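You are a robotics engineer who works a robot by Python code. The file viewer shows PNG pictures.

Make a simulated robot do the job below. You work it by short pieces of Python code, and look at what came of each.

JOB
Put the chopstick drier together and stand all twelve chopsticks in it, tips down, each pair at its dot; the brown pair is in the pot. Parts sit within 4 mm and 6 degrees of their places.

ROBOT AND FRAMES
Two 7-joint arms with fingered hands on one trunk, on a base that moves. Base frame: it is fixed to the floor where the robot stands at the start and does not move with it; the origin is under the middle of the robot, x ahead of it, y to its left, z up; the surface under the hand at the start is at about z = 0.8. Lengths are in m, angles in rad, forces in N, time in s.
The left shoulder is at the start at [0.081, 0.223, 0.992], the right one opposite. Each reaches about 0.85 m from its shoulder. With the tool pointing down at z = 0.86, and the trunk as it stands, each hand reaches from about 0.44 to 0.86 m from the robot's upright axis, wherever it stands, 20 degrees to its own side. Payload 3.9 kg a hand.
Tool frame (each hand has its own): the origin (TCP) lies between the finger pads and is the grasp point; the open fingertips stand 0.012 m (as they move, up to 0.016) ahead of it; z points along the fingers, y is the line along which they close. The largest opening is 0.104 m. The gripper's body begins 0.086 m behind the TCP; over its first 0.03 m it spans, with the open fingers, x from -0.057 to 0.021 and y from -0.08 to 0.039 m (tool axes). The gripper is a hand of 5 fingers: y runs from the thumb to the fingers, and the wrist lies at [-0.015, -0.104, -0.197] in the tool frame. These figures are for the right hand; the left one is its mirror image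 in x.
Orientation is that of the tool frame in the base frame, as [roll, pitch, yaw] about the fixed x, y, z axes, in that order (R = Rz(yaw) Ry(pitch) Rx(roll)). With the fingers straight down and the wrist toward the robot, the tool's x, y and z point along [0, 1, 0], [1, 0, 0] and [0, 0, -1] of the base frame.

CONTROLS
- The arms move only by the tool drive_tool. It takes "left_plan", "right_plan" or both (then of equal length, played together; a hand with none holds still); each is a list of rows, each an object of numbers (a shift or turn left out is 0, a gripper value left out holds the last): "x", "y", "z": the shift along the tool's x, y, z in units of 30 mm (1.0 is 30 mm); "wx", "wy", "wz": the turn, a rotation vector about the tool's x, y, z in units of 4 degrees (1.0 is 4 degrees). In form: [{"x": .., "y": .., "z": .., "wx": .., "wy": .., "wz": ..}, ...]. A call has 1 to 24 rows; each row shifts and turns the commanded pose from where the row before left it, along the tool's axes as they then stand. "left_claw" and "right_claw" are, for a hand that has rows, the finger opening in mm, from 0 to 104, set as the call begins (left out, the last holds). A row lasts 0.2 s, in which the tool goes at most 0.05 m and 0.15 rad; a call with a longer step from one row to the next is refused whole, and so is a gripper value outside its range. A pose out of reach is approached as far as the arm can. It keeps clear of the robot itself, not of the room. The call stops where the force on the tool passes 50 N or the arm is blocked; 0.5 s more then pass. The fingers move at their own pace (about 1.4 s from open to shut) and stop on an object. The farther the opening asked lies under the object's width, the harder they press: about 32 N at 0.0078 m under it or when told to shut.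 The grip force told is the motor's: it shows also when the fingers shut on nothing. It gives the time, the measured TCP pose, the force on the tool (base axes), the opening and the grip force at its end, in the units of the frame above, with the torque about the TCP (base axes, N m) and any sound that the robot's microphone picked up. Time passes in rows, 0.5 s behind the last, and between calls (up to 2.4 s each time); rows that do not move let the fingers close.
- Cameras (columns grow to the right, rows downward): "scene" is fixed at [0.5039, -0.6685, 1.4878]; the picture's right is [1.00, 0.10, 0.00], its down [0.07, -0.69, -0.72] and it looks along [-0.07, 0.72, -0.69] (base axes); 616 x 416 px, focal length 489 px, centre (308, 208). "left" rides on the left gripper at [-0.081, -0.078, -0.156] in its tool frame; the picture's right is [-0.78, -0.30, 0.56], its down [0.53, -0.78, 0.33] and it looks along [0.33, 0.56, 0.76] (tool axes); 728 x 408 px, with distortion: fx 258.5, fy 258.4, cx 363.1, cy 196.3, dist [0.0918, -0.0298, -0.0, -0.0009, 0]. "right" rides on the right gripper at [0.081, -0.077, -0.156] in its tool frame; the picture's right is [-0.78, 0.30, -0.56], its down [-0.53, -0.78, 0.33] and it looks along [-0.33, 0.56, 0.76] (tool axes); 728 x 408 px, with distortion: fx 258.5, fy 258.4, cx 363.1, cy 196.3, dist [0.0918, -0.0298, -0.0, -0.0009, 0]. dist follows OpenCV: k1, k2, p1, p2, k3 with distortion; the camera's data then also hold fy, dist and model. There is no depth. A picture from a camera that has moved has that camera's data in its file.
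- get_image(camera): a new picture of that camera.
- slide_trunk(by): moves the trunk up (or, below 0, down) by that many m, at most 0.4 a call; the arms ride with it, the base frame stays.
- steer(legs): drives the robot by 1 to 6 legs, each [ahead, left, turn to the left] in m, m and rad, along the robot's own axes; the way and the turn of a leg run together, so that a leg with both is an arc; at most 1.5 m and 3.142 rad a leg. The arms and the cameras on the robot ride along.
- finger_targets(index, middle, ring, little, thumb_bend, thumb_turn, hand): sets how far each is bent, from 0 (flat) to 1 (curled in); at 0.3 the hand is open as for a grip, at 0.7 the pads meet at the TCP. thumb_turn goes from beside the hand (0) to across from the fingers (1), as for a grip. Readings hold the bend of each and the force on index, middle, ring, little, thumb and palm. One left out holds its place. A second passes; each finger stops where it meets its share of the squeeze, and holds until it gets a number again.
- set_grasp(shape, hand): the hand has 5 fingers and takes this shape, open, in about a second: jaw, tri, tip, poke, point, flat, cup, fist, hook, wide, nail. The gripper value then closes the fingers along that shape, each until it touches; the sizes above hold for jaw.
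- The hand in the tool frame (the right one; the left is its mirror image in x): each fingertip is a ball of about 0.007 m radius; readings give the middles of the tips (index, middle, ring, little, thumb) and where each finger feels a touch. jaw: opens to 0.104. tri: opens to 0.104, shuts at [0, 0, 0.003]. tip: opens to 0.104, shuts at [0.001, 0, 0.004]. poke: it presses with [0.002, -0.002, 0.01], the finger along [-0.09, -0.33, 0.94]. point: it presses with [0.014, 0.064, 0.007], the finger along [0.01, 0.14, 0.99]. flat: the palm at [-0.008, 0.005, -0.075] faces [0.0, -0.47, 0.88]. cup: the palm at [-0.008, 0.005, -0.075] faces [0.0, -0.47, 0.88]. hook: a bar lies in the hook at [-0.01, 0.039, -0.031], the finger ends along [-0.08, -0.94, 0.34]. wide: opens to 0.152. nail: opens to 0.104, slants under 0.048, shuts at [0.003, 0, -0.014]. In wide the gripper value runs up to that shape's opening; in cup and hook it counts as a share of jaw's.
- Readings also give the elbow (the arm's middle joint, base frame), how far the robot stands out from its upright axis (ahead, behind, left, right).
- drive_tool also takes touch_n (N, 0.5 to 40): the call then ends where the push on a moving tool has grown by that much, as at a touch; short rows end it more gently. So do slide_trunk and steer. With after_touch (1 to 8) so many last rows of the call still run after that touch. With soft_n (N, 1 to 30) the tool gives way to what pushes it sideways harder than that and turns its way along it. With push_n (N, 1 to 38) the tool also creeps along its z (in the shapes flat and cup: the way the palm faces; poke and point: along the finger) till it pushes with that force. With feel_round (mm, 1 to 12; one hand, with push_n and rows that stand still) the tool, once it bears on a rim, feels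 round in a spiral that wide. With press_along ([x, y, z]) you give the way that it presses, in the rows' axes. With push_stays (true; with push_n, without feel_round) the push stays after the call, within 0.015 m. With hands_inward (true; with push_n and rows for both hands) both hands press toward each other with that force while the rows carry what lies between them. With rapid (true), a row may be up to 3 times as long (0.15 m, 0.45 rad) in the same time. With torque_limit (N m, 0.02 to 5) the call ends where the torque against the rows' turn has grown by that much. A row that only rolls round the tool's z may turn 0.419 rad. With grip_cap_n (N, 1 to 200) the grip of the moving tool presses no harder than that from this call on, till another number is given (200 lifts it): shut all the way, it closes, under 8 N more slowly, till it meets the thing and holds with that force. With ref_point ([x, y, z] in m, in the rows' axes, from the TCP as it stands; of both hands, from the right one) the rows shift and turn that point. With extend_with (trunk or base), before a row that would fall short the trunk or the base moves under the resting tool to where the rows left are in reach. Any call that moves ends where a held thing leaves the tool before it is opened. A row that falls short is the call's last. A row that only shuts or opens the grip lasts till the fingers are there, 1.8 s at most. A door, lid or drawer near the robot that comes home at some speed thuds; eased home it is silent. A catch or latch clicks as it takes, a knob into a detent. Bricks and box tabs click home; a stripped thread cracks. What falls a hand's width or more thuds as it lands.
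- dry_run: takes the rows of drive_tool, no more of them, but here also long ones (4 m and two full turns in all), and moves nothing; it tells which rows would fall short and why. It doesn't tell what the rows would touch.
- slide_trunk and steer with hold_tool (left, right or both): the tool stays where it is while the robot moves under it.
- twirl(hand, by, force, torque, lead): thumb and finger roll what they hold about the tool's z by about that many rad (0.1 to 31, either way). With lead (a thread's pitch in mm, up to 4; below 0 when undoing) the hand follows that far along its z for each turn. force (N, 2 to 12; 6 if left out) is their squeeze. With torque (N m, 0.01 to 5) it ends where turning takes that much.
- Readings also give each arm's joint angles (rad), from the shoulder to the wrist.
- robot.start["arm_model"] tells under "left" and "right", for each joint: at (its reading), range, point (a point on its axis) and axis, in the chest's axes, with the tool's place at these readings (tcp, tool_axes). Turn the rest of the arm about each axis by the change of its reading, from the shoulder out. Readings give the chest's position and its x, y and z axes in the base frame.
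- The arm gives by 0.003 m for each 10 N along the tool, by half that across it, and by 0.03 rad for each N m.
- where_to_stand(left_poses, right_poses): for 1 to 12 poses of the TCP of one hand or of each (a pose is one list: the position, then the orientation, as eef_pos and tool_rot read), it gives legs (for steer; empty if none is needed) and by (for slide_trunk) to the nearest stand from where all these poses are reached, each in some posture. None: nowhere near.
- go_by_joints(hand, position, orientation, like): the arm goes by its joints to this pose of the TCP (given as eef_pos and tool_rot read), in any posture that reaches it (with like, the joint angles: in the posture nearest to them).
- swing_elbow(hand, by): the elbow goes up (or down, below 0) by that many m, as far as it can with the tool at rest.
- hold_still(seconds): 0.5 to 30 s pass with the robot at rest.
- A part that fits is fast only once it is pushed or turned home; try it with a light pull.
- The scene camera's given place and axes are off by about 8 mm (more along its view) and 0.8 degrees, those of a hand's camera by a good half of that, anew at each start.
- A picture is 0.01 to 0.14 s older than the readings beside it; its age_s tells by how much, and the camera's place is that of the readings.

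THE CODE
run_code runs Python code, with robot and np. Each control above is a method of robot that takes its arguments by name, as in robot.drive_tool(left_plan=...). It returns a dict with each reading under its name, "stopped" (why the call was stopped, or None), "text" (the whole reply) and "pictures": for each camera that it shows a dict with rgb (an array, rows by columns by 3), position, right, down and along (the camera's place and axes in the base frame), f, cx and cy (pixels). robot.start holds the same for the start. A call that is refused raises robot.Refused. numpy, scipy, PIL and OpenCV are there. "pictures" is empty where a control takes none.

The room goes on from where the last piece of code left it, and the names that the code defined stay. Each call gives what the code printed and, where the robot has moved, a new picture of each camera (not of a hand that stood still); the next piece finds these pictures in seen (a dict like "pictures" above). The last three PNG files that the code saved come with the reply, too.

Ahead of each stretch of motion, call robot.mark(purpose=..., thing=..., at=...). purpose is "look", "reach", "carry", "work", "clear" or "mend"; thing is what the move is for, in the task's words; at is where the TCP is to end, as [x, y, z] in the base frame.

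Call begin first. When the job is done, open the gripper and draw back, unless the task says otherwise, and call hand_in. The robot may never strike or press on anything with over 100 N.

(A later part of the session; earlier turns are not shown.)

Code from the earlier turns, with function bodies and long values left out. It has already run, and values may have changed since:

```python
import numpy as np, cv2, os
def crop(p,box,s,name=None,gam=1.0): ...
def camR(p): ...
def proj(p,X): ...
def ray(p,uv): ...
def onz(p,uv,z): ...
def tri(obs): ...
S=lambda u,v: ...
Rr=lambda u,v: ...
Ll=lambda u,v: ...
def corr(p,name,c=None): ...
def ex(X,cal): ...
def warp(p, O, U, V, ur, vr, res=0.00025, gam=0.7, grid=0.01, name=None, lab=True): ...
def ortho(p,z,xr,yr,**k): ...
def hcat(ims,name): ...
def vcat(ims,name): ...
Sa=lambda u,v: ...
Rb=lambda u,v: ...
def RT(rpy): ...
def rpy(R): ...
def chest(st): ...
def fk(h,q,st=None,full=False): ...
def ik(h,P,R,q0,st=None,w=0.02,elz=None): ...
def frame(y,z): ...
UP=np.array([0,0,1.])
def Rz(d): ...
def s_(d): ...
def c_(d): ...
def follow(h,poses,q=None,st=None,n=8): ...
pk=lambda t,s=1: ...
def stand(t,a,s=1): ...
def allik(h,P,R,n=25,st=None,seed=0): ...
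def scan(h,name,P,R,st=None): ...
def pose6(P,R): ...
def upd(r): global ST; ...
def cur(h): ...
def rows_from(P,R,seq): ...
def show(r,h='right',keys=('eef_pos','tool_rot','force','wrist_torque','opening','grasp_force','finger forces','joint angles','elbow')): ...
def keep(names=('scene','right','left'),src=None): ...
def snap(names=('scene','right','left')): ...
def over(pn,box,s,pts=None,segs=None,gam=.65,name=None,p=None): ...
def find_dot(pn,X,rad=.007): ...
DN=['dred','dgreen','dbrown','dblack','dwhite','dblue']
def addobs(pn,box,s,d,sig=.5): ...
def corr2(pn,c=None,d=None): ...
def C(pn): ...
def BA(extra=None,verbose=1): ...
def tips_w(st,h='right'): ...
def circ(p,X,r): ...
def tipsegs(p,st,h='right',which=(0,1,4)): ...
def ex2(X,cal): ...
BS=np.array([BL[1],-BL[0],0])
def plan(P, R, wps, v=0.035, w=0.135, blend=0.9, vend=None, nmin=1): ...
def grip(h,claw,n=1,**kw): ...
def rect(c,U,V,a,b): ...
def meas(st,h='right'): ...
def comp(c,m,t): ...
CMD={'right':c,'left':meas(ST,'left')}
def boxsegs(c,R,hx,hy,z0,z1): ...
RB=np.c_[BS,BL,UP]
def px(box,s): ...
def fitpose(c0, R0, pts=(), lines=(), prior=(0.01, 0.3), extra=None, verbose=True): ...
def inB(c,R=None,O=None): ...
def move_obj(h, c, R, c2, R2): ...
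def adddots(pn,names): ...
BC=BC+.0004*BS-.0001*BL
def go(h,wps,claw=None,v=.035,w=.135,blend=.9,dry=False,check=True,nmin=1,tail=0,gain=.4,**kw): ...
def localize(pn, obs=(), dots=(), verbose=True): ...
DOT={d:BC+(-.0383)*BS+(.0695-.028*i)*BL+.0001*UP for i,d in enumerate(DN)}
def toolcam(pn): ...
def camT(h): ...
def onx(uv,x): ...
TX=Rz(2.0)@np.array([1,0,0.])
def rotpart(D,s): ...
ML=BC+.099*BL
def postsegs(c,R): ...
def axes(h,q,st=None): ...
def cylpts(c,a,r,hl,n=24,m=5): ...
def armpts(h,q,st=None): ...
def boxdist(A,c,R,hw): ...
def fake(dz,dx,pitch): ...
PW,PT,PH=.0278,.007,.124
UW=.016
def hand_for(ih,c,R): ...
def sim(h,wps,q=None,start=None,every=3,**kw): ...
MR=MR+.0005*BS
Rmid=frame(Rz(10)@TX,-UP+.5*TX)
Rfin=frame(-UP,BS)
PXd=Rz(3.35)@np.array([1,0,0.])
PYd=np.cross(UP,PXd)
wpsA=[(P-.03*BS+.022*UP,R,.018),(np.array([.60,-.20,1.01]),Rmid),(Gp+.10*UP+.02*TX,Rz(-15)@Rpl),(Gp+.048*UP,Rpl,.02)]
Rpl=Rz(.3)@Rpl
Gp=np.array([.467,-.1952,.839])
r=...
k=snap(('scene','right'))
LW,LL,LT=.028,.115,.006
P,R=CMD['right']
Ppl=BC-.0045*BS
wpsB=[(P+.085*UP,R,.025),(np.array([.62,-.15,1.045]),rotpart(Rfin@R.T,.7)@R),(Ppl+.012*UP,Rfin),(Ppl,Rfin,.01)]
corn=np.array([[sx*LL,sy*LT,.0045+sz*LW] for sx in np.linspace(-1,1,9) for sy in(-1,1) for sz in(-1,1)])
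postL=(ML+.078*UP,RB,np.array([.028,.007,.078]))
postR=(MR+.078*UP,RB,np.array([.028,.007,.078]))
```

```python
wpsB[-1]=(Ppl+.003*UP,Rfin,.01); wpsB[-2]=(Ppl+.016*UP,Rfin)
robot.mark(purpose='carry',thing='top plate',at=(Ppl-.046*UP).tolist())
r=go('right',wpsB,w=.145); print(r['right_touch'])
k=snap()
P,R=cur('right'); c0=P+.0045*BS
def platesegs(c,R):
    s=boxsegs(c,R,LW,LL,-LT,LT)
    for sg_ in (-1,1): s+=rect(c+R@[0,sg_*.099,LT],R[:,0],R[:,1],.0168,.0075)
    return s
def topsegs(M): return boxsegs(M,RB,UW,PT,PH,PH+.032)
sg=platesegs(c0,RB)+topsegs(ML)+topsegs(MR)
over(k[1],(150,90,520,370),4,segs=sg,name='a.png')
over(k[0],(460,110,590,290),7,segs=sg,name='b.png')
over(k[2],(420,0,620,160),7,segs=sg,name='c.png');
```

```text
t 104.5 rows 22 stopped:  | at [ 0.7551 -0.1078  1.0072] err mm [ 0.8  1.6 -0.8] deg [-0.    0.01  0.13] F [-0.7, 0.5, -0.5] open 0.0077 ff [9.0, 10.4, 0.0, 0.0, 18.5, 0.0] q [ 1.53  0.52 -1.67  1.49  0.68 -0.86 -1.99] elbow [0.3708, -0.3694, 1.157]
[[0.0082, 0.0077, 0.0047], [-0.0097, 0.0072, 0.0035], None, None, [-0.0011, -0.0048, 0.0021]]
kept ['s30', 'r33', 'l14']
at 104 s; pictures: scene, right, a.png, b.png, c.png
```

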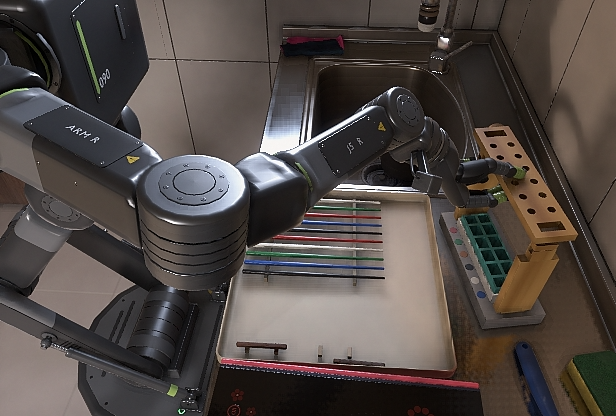

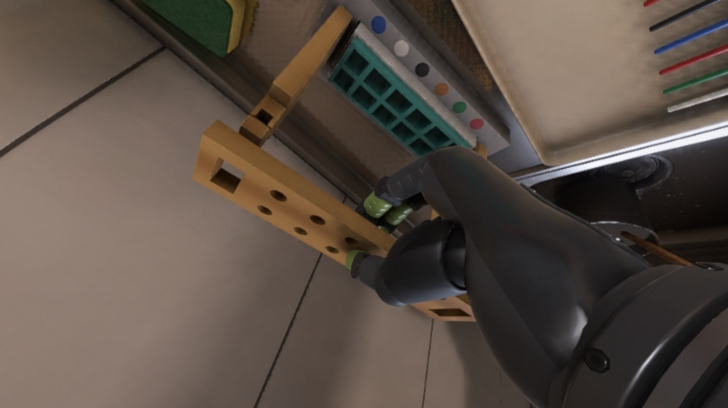

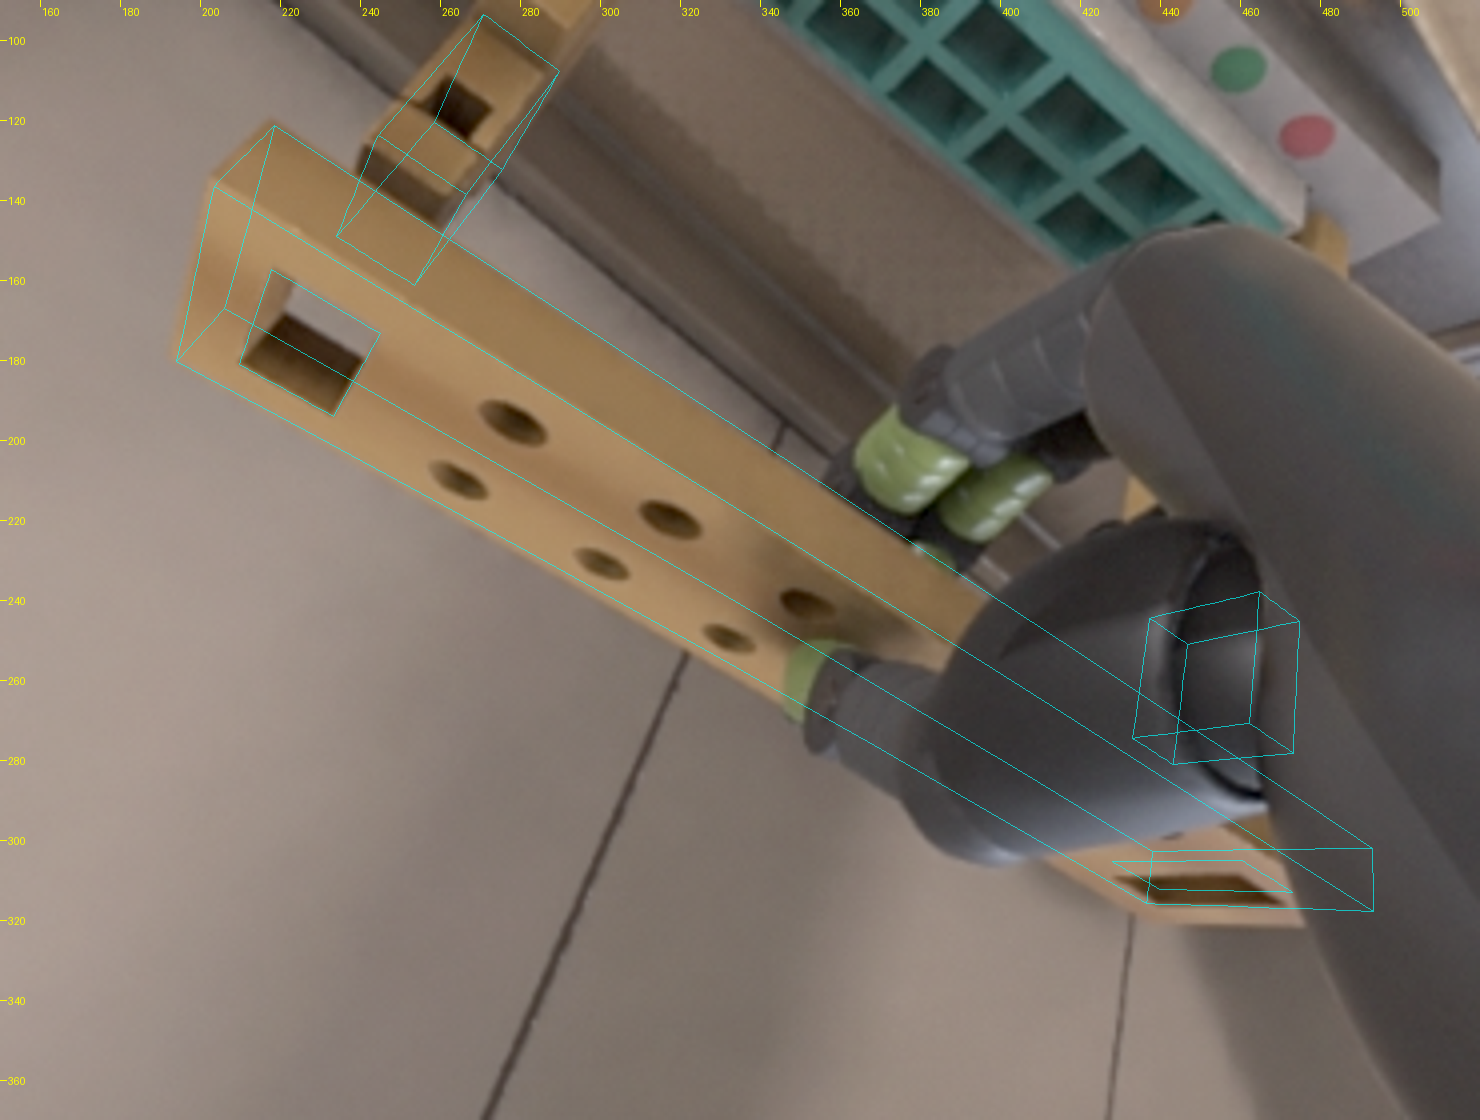

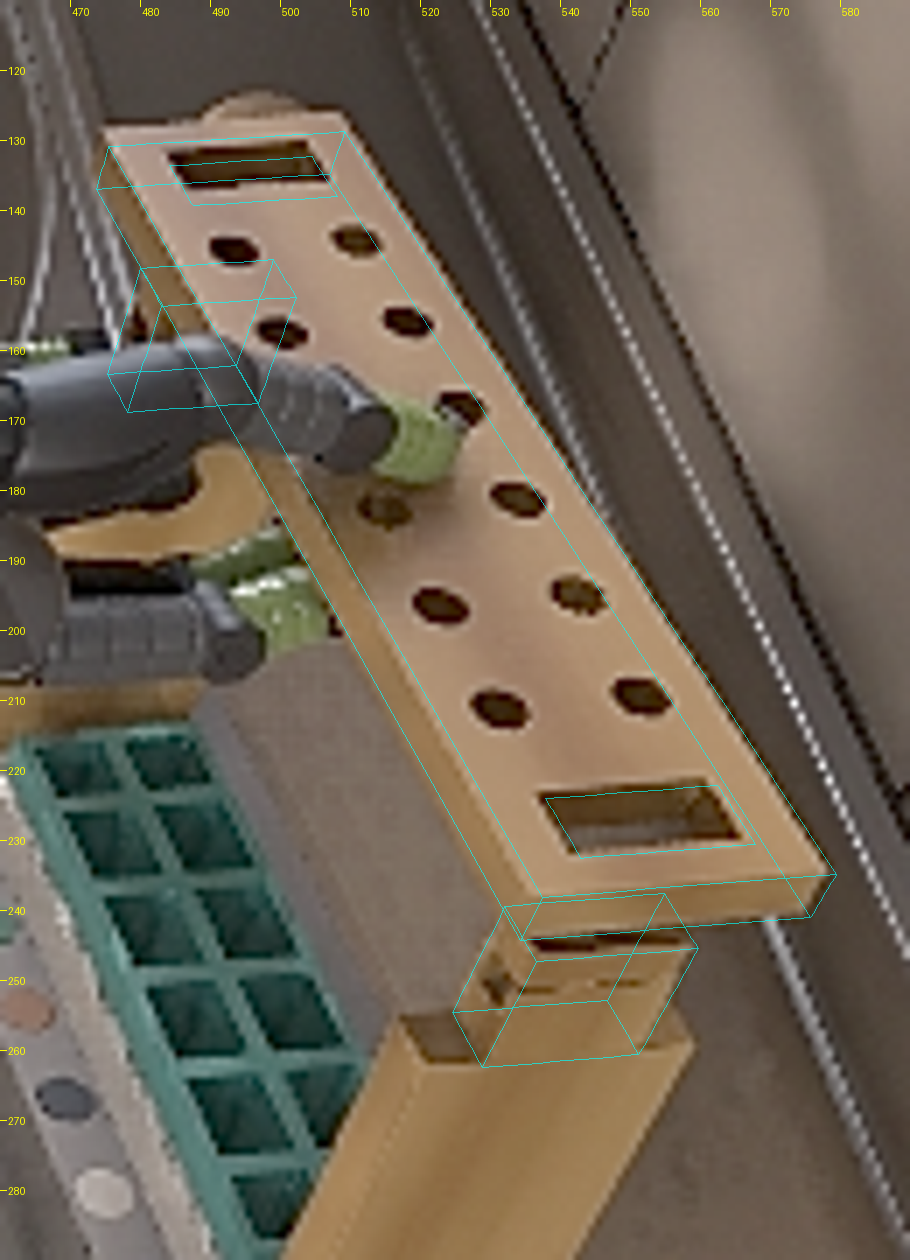

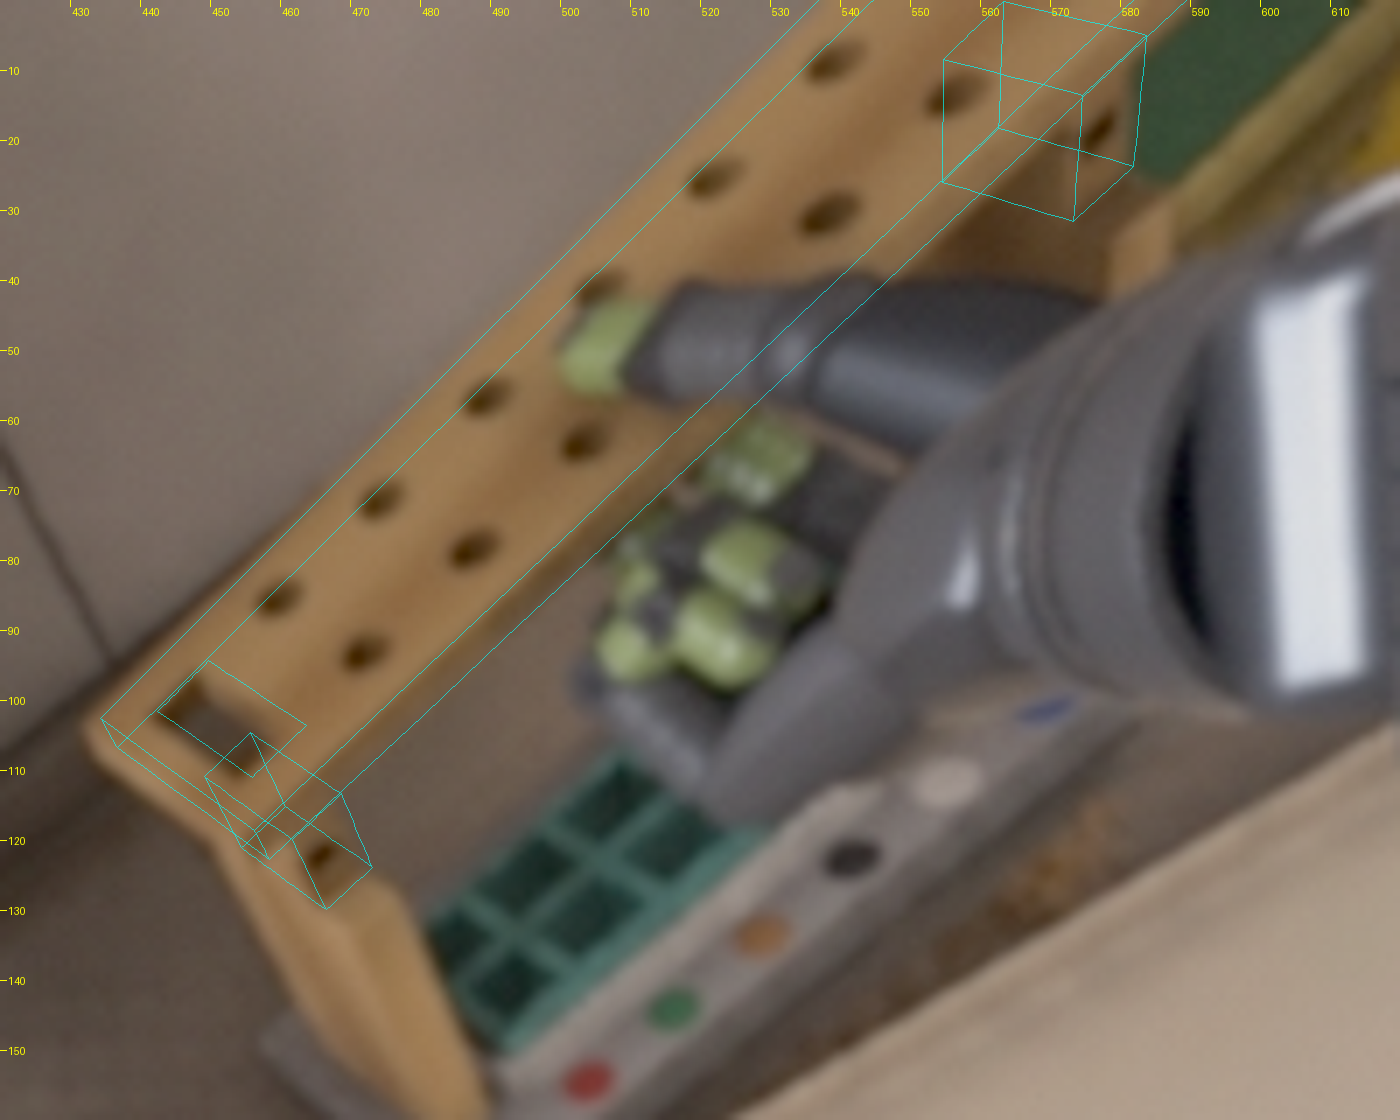

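```python
localize('r33',dots=DN)
over('r33',(225,0,400,160),7,segs=postsegs(MR,RB),pts=DOT,name='a.png')
over('s28',(445,135,570,325),6.5,segs=postsegs(MR,RB)+postsegs(ML,RB),name='b.png')
localize('l13',obs=[(DOT['dblue'],px((520,10),9)(443,808),.4),(DOT['dwhite'],px((520,10),9)(320,915),.4),(DOT['dblack'],px((520,10),9)(197,1013),.5)],dots=['dred','dgreen','dbrown'])
over('l13',(430,0,610,190),6,segs=postsegs(MR,RB)+postsegs(ML,RB),pts=DOT,name='c.png');
```

```text
r33 6 pose fix [ 0.4  0.6  0.4 -2.   1.6 -0.3] res 2.8
l13 3 pose fix [-0.6  0.1 -0.4 -0.1 -0.3  0.1] res 0.5
at 104 s; pictures: a.png, b.png, c.png
```

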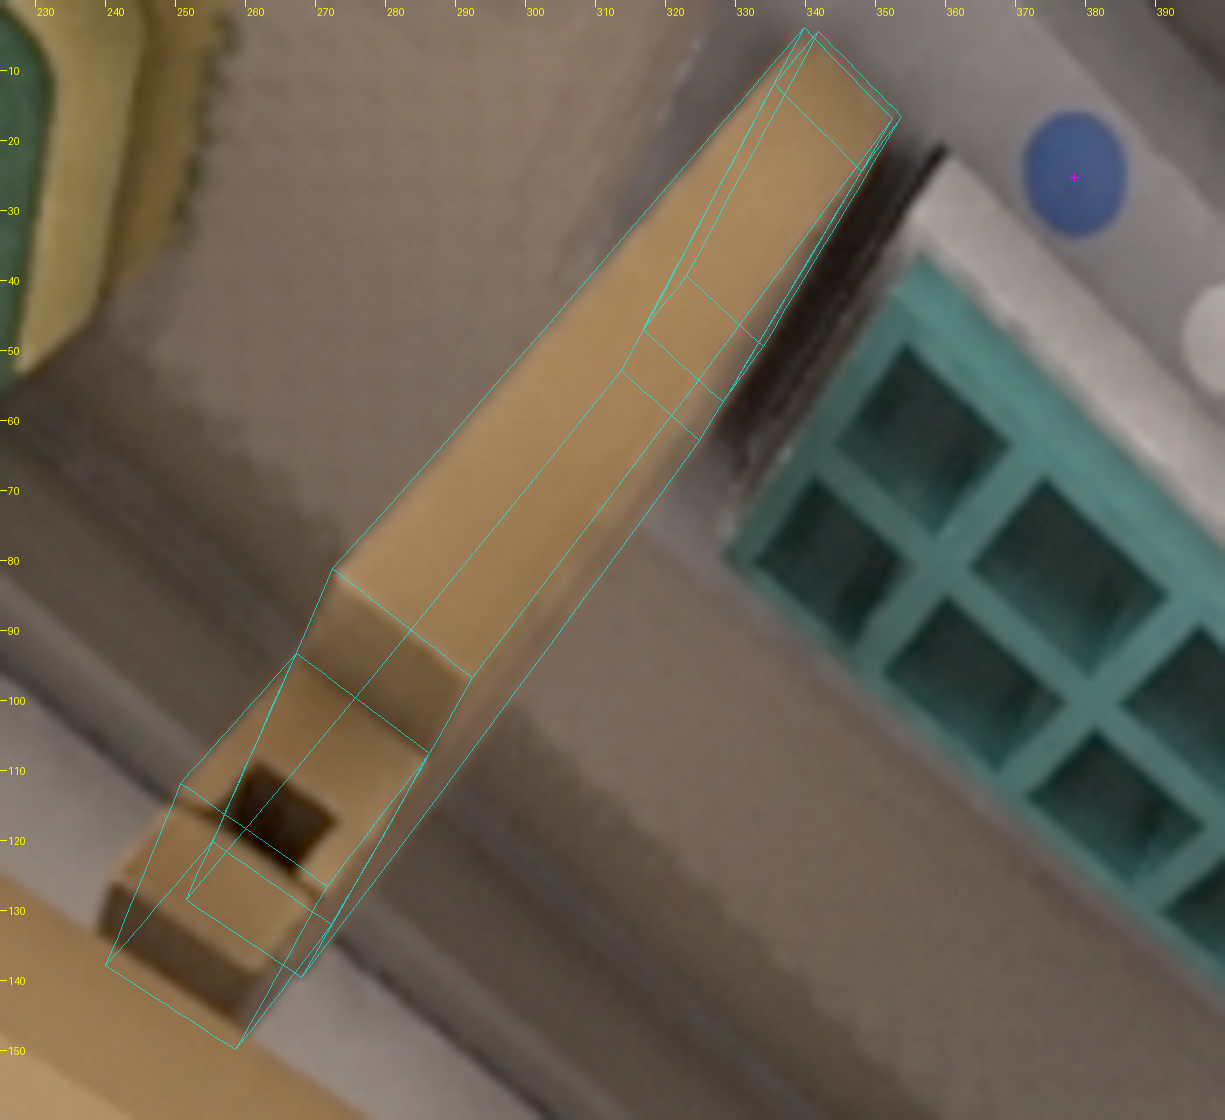

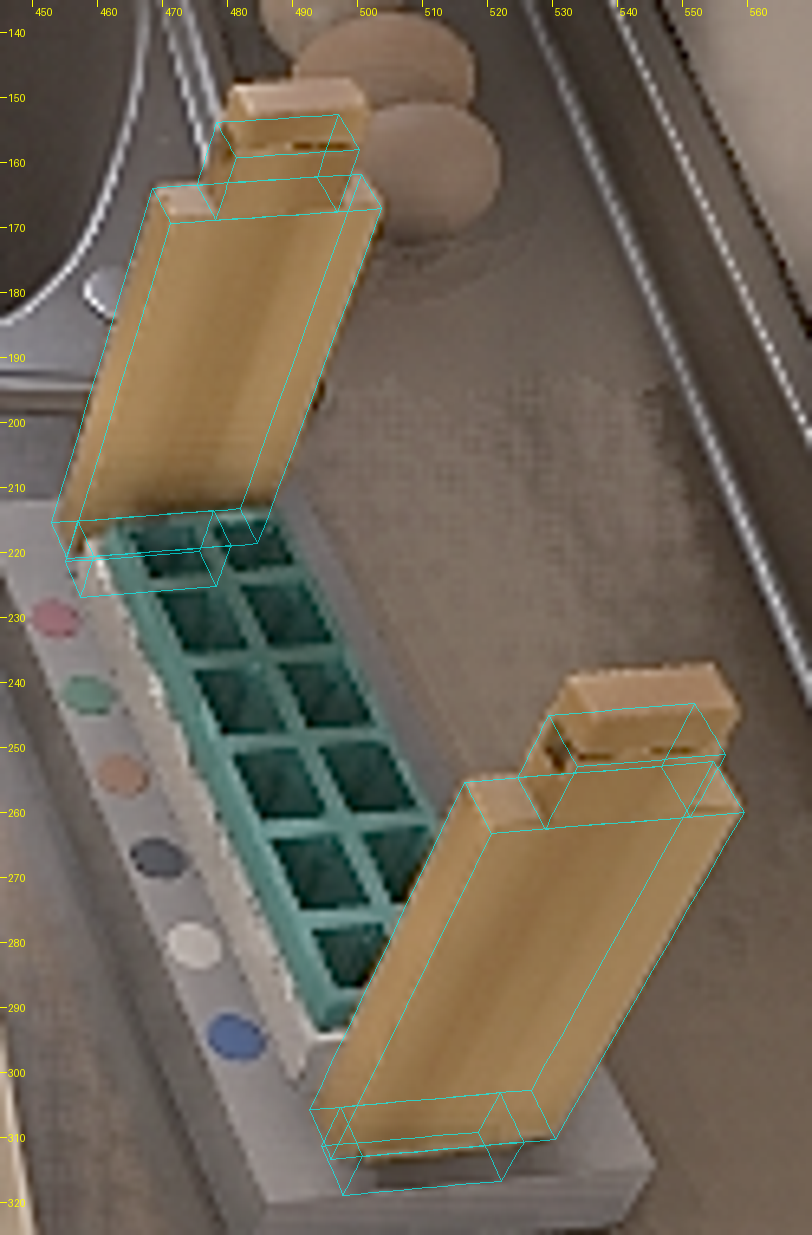

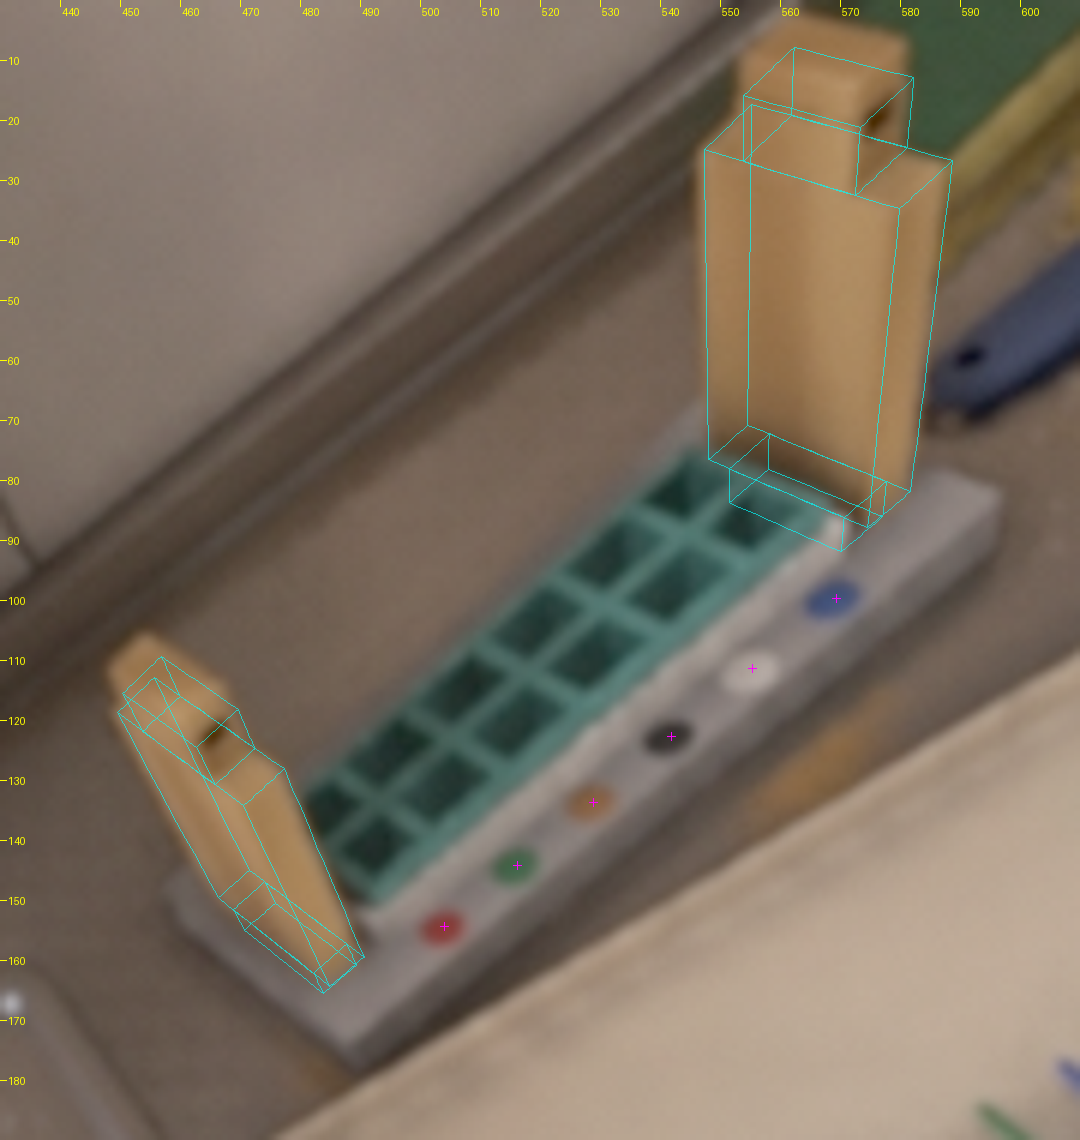

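```python
a=px((150,90),4); b=px((460,110),7); l=px((420,0),7)
localize('l14',obs=[(DOT['dred'],l(590,1082),.4),(DOT['dgreen'],l(673,1009),.4),(DOT['dbrown'],l(762,935),.4),(DOT['dblack'],l(852,859),.4),(DOT['dwhite'],l(947,784),.5)])
rr,ss,ll=C('r33'),C('s30'),C('l14')
def H(row,i,hx): return (row*hx,(i-2.5)*.028,LT)
def mk(hx,mw=.0168):
    pts=[(rr,H(-1,i,hx),a(*u),.4) for i,u in ((0,(513,423)),(1,(670,519)),(2,(808,603)))]+[(rr,H(1,i,hx),a(*u),.4) for i,u in ((0,(458,480)),(1,(601,564)),(2,(728,638)))]
    pts+=[(ss,H(-1,i,hx),b(*u),.3) for i,u in ((0,(499,709)),(1,(440,605)),(2,(385,510)),(4,(282,333)),(5,(234,250)))]+[(ss,H(1,i,hx),b(*u),.3) for i,u in ((0,(641,696)),(1,(578,595)),(2,(518,499)),(4,(408,321)),(5,(356,240)))]
    pts+=[(ll,H(-1,i,hx),l(*u),.6) for i,u in ((5,(365,654)),(4,(474,550)),(3,(584,442)),(1,(830,214)),(0,(957,97)))]+[(ll,H(1,i,hx),l(*u),.6) for i,u in ((5,(278,598)),(4,(380,499)),(3,(486,396)),(1,(714,179)),(0,(833,62)))]
    pts+=[(rr,(-mw,-.0915,LT),a(379,335),.7),(rr,(mw,-.0915,LT),a(333,414),.7),(rr,(mw,-.1065,LT),a(240,363),.7),(rr,(mw,.0915,LT),a(1113,878),.7),(rr,(mw,.1065,LT),a(1155,903),.7),(rr,(-mw,.0915,LT),a(1237,875),.7)]
    return pts
for hx in (.012,.013,.014):
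    cp,Rp=fitpose(c0,RB,pts=mk(hx),verbose=False); print(hx,inB(cp,Rp),np.sqrt(np.mean([(proj(p,cp+Rp@np.array(M))[0]-uv)**2 for p,M,uv,s in mk(hx)])))
cp,Rp=fitpose(c0,RB,pts=mk(.013))
def onplane(p,uv,c,n): 
    v=ray(p,uv); return p['position']+v*((c-p['position'])@n)/(v@n)
for p,uv in [(rr,a(272,268)),(rr,a(379,335)),(rr,a(333,414)),(rr,a(240,363)),(rr,a(210,182)),(rr,a(175,358)),(ss,b(103,128)),(ss,b(342,112)),(ss,b(833,872)),(ss,b(537,893))]:
    print((Rp.T@(onplane(p,uv,cp+Rp[:,2]*LT,Rp[:,2])-cp)*1000).round(1))
for s in(-1,1): print('mortise bottom',inB(cp+Rp@[0,s*.099,-LT],None,ML if s>0 else MR))
```

```text
l14 5 pose fix [-1.5 -0.5 -0.5  0.1 -0.8  0.3] res 1.0
0.012 (array([  0.1,   3.5, 179. ]), array([ 1.02, -3.72, -0.38])) 0.9751049684148542
0.013 (array([  0.1,   3.5, 179. ]), array([ 1.07, -2.39, -0.13])) 0.6277376944728494
0.014 (array([ -0. ,   3.5, 179. ]), array([ 1.09, -0.84,  0.05])) 0.4160648898737485
res [ 0.1  0.3 -0.3  0.5 -0.4  1.   0.5  0.2  0.5  0.2  0.6  0.6  0.7  0.4  0.7  0.6  0.6  0.4  0.7  0.2  0.8  0.3 -0.7  0.3 -0.7  0.2 -0.6  0.2 -0.4  0.3 -0.2
  0.1 -0.  -0.4 -0.1 -0.1  0.4  0.1 -0.3  0.4 -0.3  0.1  0.9  0.2  1.   0.2  1.2  0.2  1.2 -0.2  1.4  0.   1.4 -1.4 -0.4  1.1 -0.3  0.6 -1.3  0.3 -0.   1.2
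  0.4 -0.6] 
sd mm [0.2  0.13 0.15] deg [0.15 0.43 0.16]
[ -14.9 -107.     6. ]
[-14.6 -91.8   6. ]
[ 15.1 -91.7   6. ]
[  15.8 -106.5    6. ]
[ -25.1 -116.5    6. ]
[  26.1 -115.1    6. ]
[-27.5 117.3   6. ]
[ 27.7 115.    6. ]
[  29.  -116.4    6. ]
[ -25.6 -114.2    6. ]
mortise bottom [ -0.6   3.9 171.1]
mortise bottom [  0.6   3.6 174.8]
at 104 s; pictures: none, as the robot has not moved
```

```python
for hx in (.014,.0145,.015):
    cp,Rp=fitpose(c0,RB,pts=mk(hx),verbose=False); print(hx,inB(cp,Rp),np.sqrt(np.mean([(proj(p,cp+Rp@np.array(M))[0]-uv)**2 for p,M,uv,s in mk(hx)])))
HX=.0143
cp,Rp=fitpose(c0,RB,pts=mk(HX))
for p,uv in [(rr,a(272,268)),(rr,a(379,335)),(rr,a(333,414)),(rr,a(240,363)),(rr,a(210,182)),(rr,a(175,358)),(ss,b(103,128)),(ss,b(342,112)),(ss,b(833,872)),(ss,b(537,893))]:
    print((Rp.T@(onplane(p,uv,cp+Rp[:,2]*LT,Rp[:,2])-cp)*1000).round(1))
for s in(-1,1): print('mortise bottom',inB(cp+Rp@[0,s*.099,-LT],None,ML if s>0 else MR))
print(inB(cp,Rp))
```

```text
0.014 (array([ -0. ,   3.5, 179. ]), array([ 1.09, -0.84,  0.05])) 0.4160648898737485
0.0145 (array([ -0. ,   3.5, 179. ]), array([ 1.11, -0.05,  0.12])) 0.42165495963701766
0.015 (array([ -0. ,   3.5, 178.9]), array([1.14, 0.62, 0.22])) 0.5039190529296456
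res [ 0.2  0.3  0.2  0.5  0.3  1.2  0.3  0.4  0.1  0.1  0.   0.4  0.1  0.2  0.   0.5 -0.1  0.2 -0.1  0.  -0.1  0.1  0.3  0.5  0.2  0.3  0.3  0.3  0.3  0.4  0.4
  0.3  0.6 -0.3  0.6 -0.   1.1  0.2  0.4  0.3  0.4 -0.1  0.5  0.1  0.5  0.1  0.6  0.1  0.4 -0.1  0.4  0.1  0.6 -0.5  0.2  0.6  0.3  0.2 -0.9 -0.4  0.4  0.6
  0.6  0.3] 
sd mm [0.15 0.11 0.13] deg [0.13 0.37 0.13]
[ -16.3 -106.7    6. ]
[-15.9 -91.6   6. ]
[ 16.1 -91.8   6. ]
[  16.8 -106.7    6. ]
[ -27.1 -116.     6. ]
[  28.1 -115.7    6. ]
[-27.8 116.1   6. ]
[ 28.8 116.    6. ]
[  29.4 -115.7    6. ]
[ -26.6 -114.7    6. ]
mortise bottom [ -0.6   3.9 171.1]
mortise bottom [ -0.2   3.6 174.9]
(array([ -0. ,   3.5, 179. ]), array([ 1.1 , -0.35,  0.09]))
at 104 s; pictures: none, as the robot has not moved
```

```python
PC=(ML+MR)/2; print(inB(PC))
Pn,Rn=move_obj('right',cp,Rp,PC+.168*UP,RB)
z0=cur('right')[0][2]
r=go('right',[(Pn,Rn,.005),(Pn-.012*UP,Rn,.003),(Pn-.041*UP,Rn,.004)],w=.02,blend=.4,touch_n=3.5)
print(r['right_touch'],'sunk',z0-cur('right')[0][2],r['right_wrist_torque'])
k=snap()
c1=PC+(.179-(z0-cur('right')[0][2]))*UP
sg=platesegs(c1,RB)
over(k[1],(170,100,330,230),8,segs=sg,name='a.png')
over(k[0],(450,120,580,290),7,segs=sg,name='b.png')
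over(k[2],(420,0,620,160),6,segs=sg,name='c.png');
```

```text
[ 0.4 -0.2  0. ]
t 108.2 rows 15 stopped: stopped in row 15 (right hand): the force on the tool changed by as much as was asked; the commanded pose now  | at [ 0.7563 -0.1109  0.9592] err mm [0.5 1.4 3.4] deg [-0.04 -0.07  0.22] F [0.1, -0.1, 1.4] open 0.0076 ff [9.2, 9.5, 0.0, 0.1, 19.5, 0.1] q [ 1.44  0.5  -1.69  1.44  0.59 -0.81 -1.96] elbow [0.3739, -0.3641, 1.1305]
[[0.0075, 0.0061, 0.0031], [-0.0099, 0.0061, 0.0034], None, None, [-0.002, -0.0061, 0.0028]] sunk 0.04800000000000004 [0.07, 0.0, 0.0]
kept ['s31', 'r34', 'l15']
at 108 s; pictures: scene, right, a.png, b.png, c.png
```

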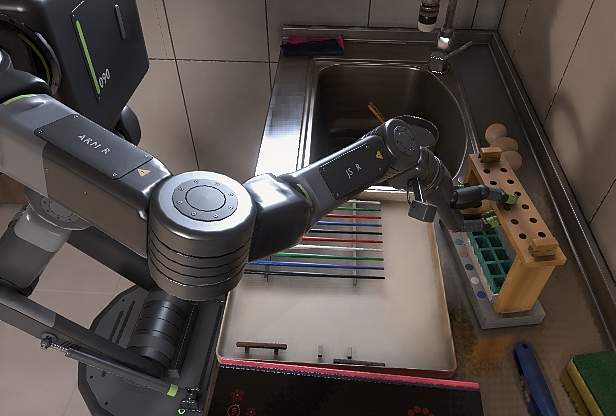

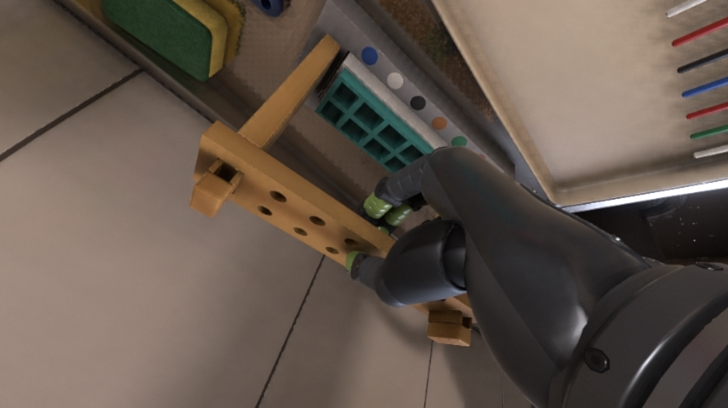

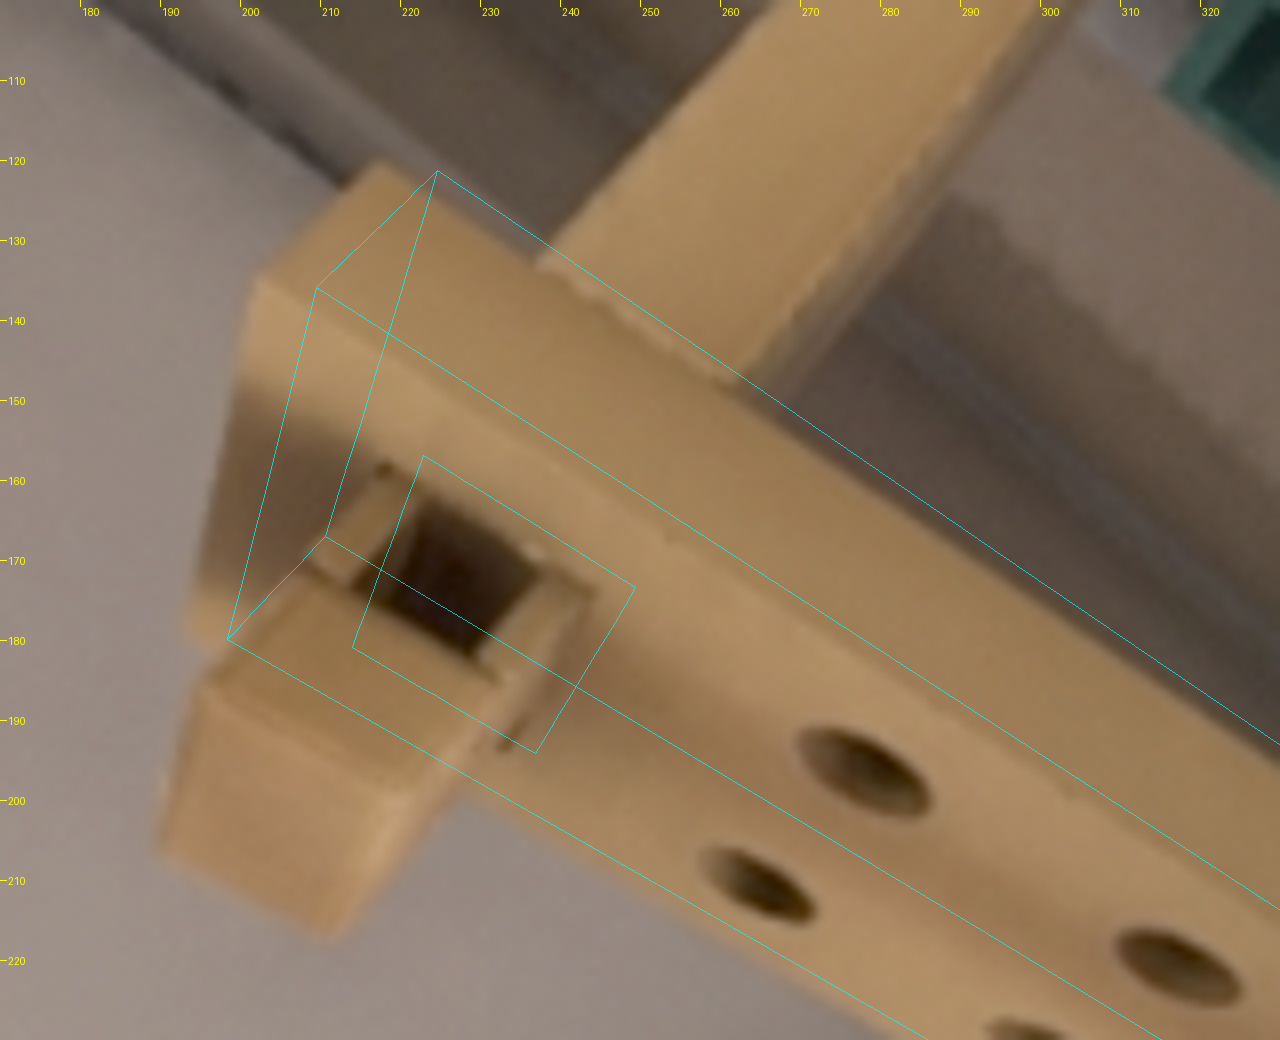

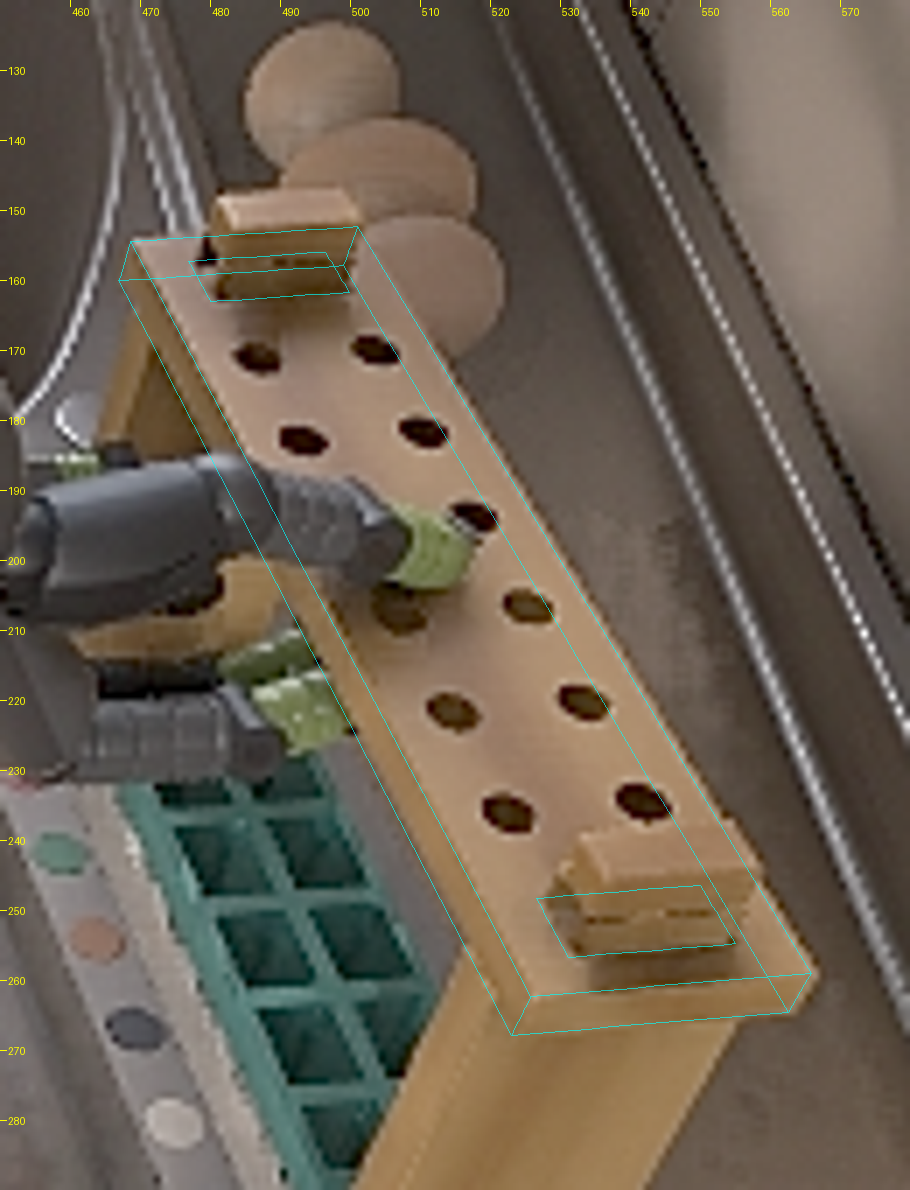

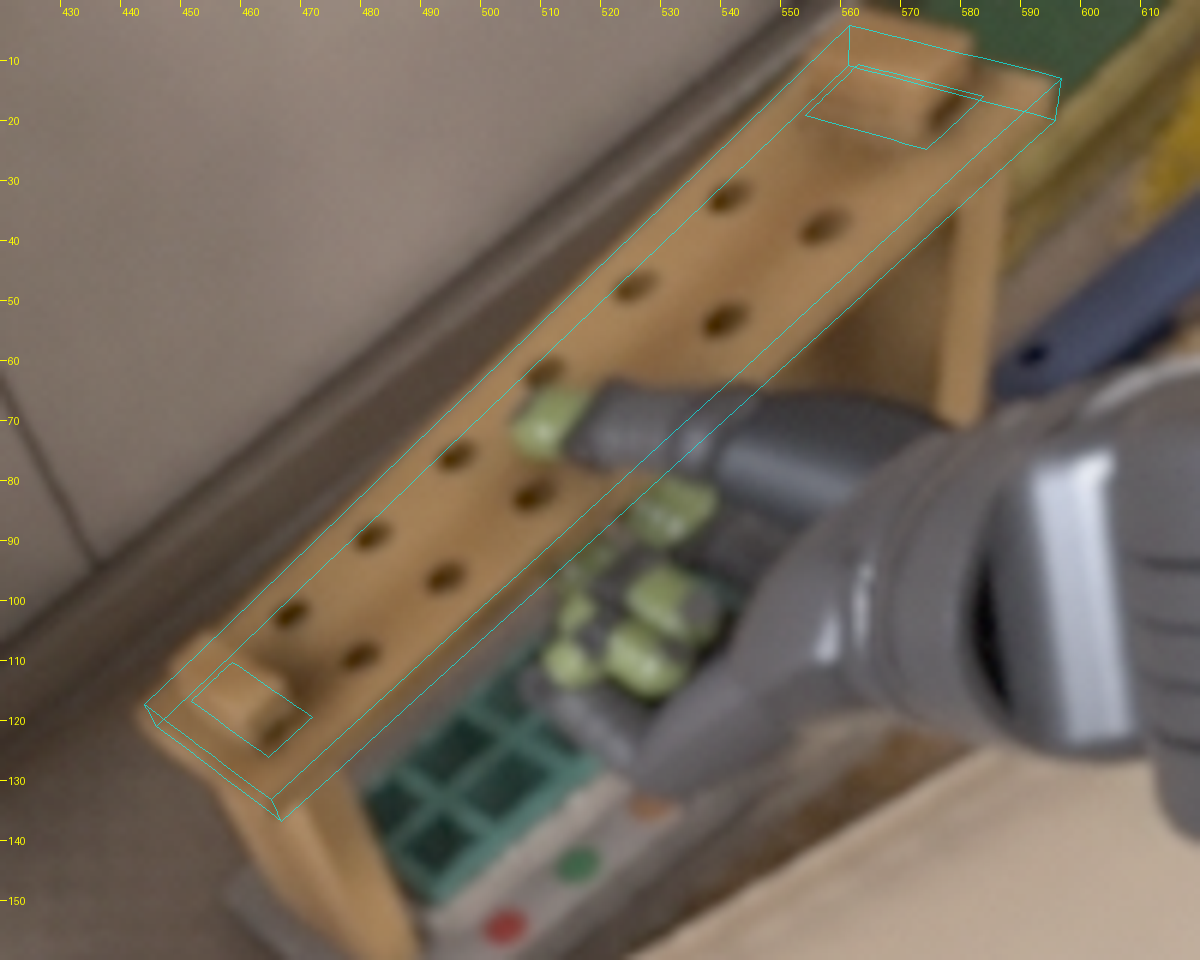

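```python
P,R=CMD['right']
robot.mark(purpose='work',thing='top plate',at=(P-.002*UP).tolist())
r=go('right',[(P-.0035*UP,R,.001)],blend=.2,touch_n=7); print(r['right_wrist_torque'])
k=snap(('right',)); localize(k[0],dots=DN[2:])
over(k[0],(170,100,330,230),6,segs=platesegs(PC+.130*UP,RB),name='a.png')
# pins, in the close views taken on the way
over('r32',(20,325,230,408),7,gam=.55,name='b.png')
over('r25',(280,325,380,408),12,gam=.55,name='c.png');
```

```text
t 109.6 rows 4 stopped:  | at [ 0.7559 -0.11    0.9583] err mm [0.1 2.3 2.6] deg [-0.06 -0.25  0.28] F [1.2, 0.4, 4.4] open 0.007 ff [8.3, 8.1, 0.0, 0.0, 20.8, 0.0] q [ 1.44  0.5  -1.69  1.44  0.58 -0.81 -1.95] elbow [0.3739, -0.3641, 1.1305]
[0.05, -0.03, -0.01]
kept ['r35']
r35 4 pose fix [ 0.2  0.4  0.  -3.9  0.4 -0.6] res 3.3
at 110 s; pictures: scene, right, a.png, b.png, c.png
```

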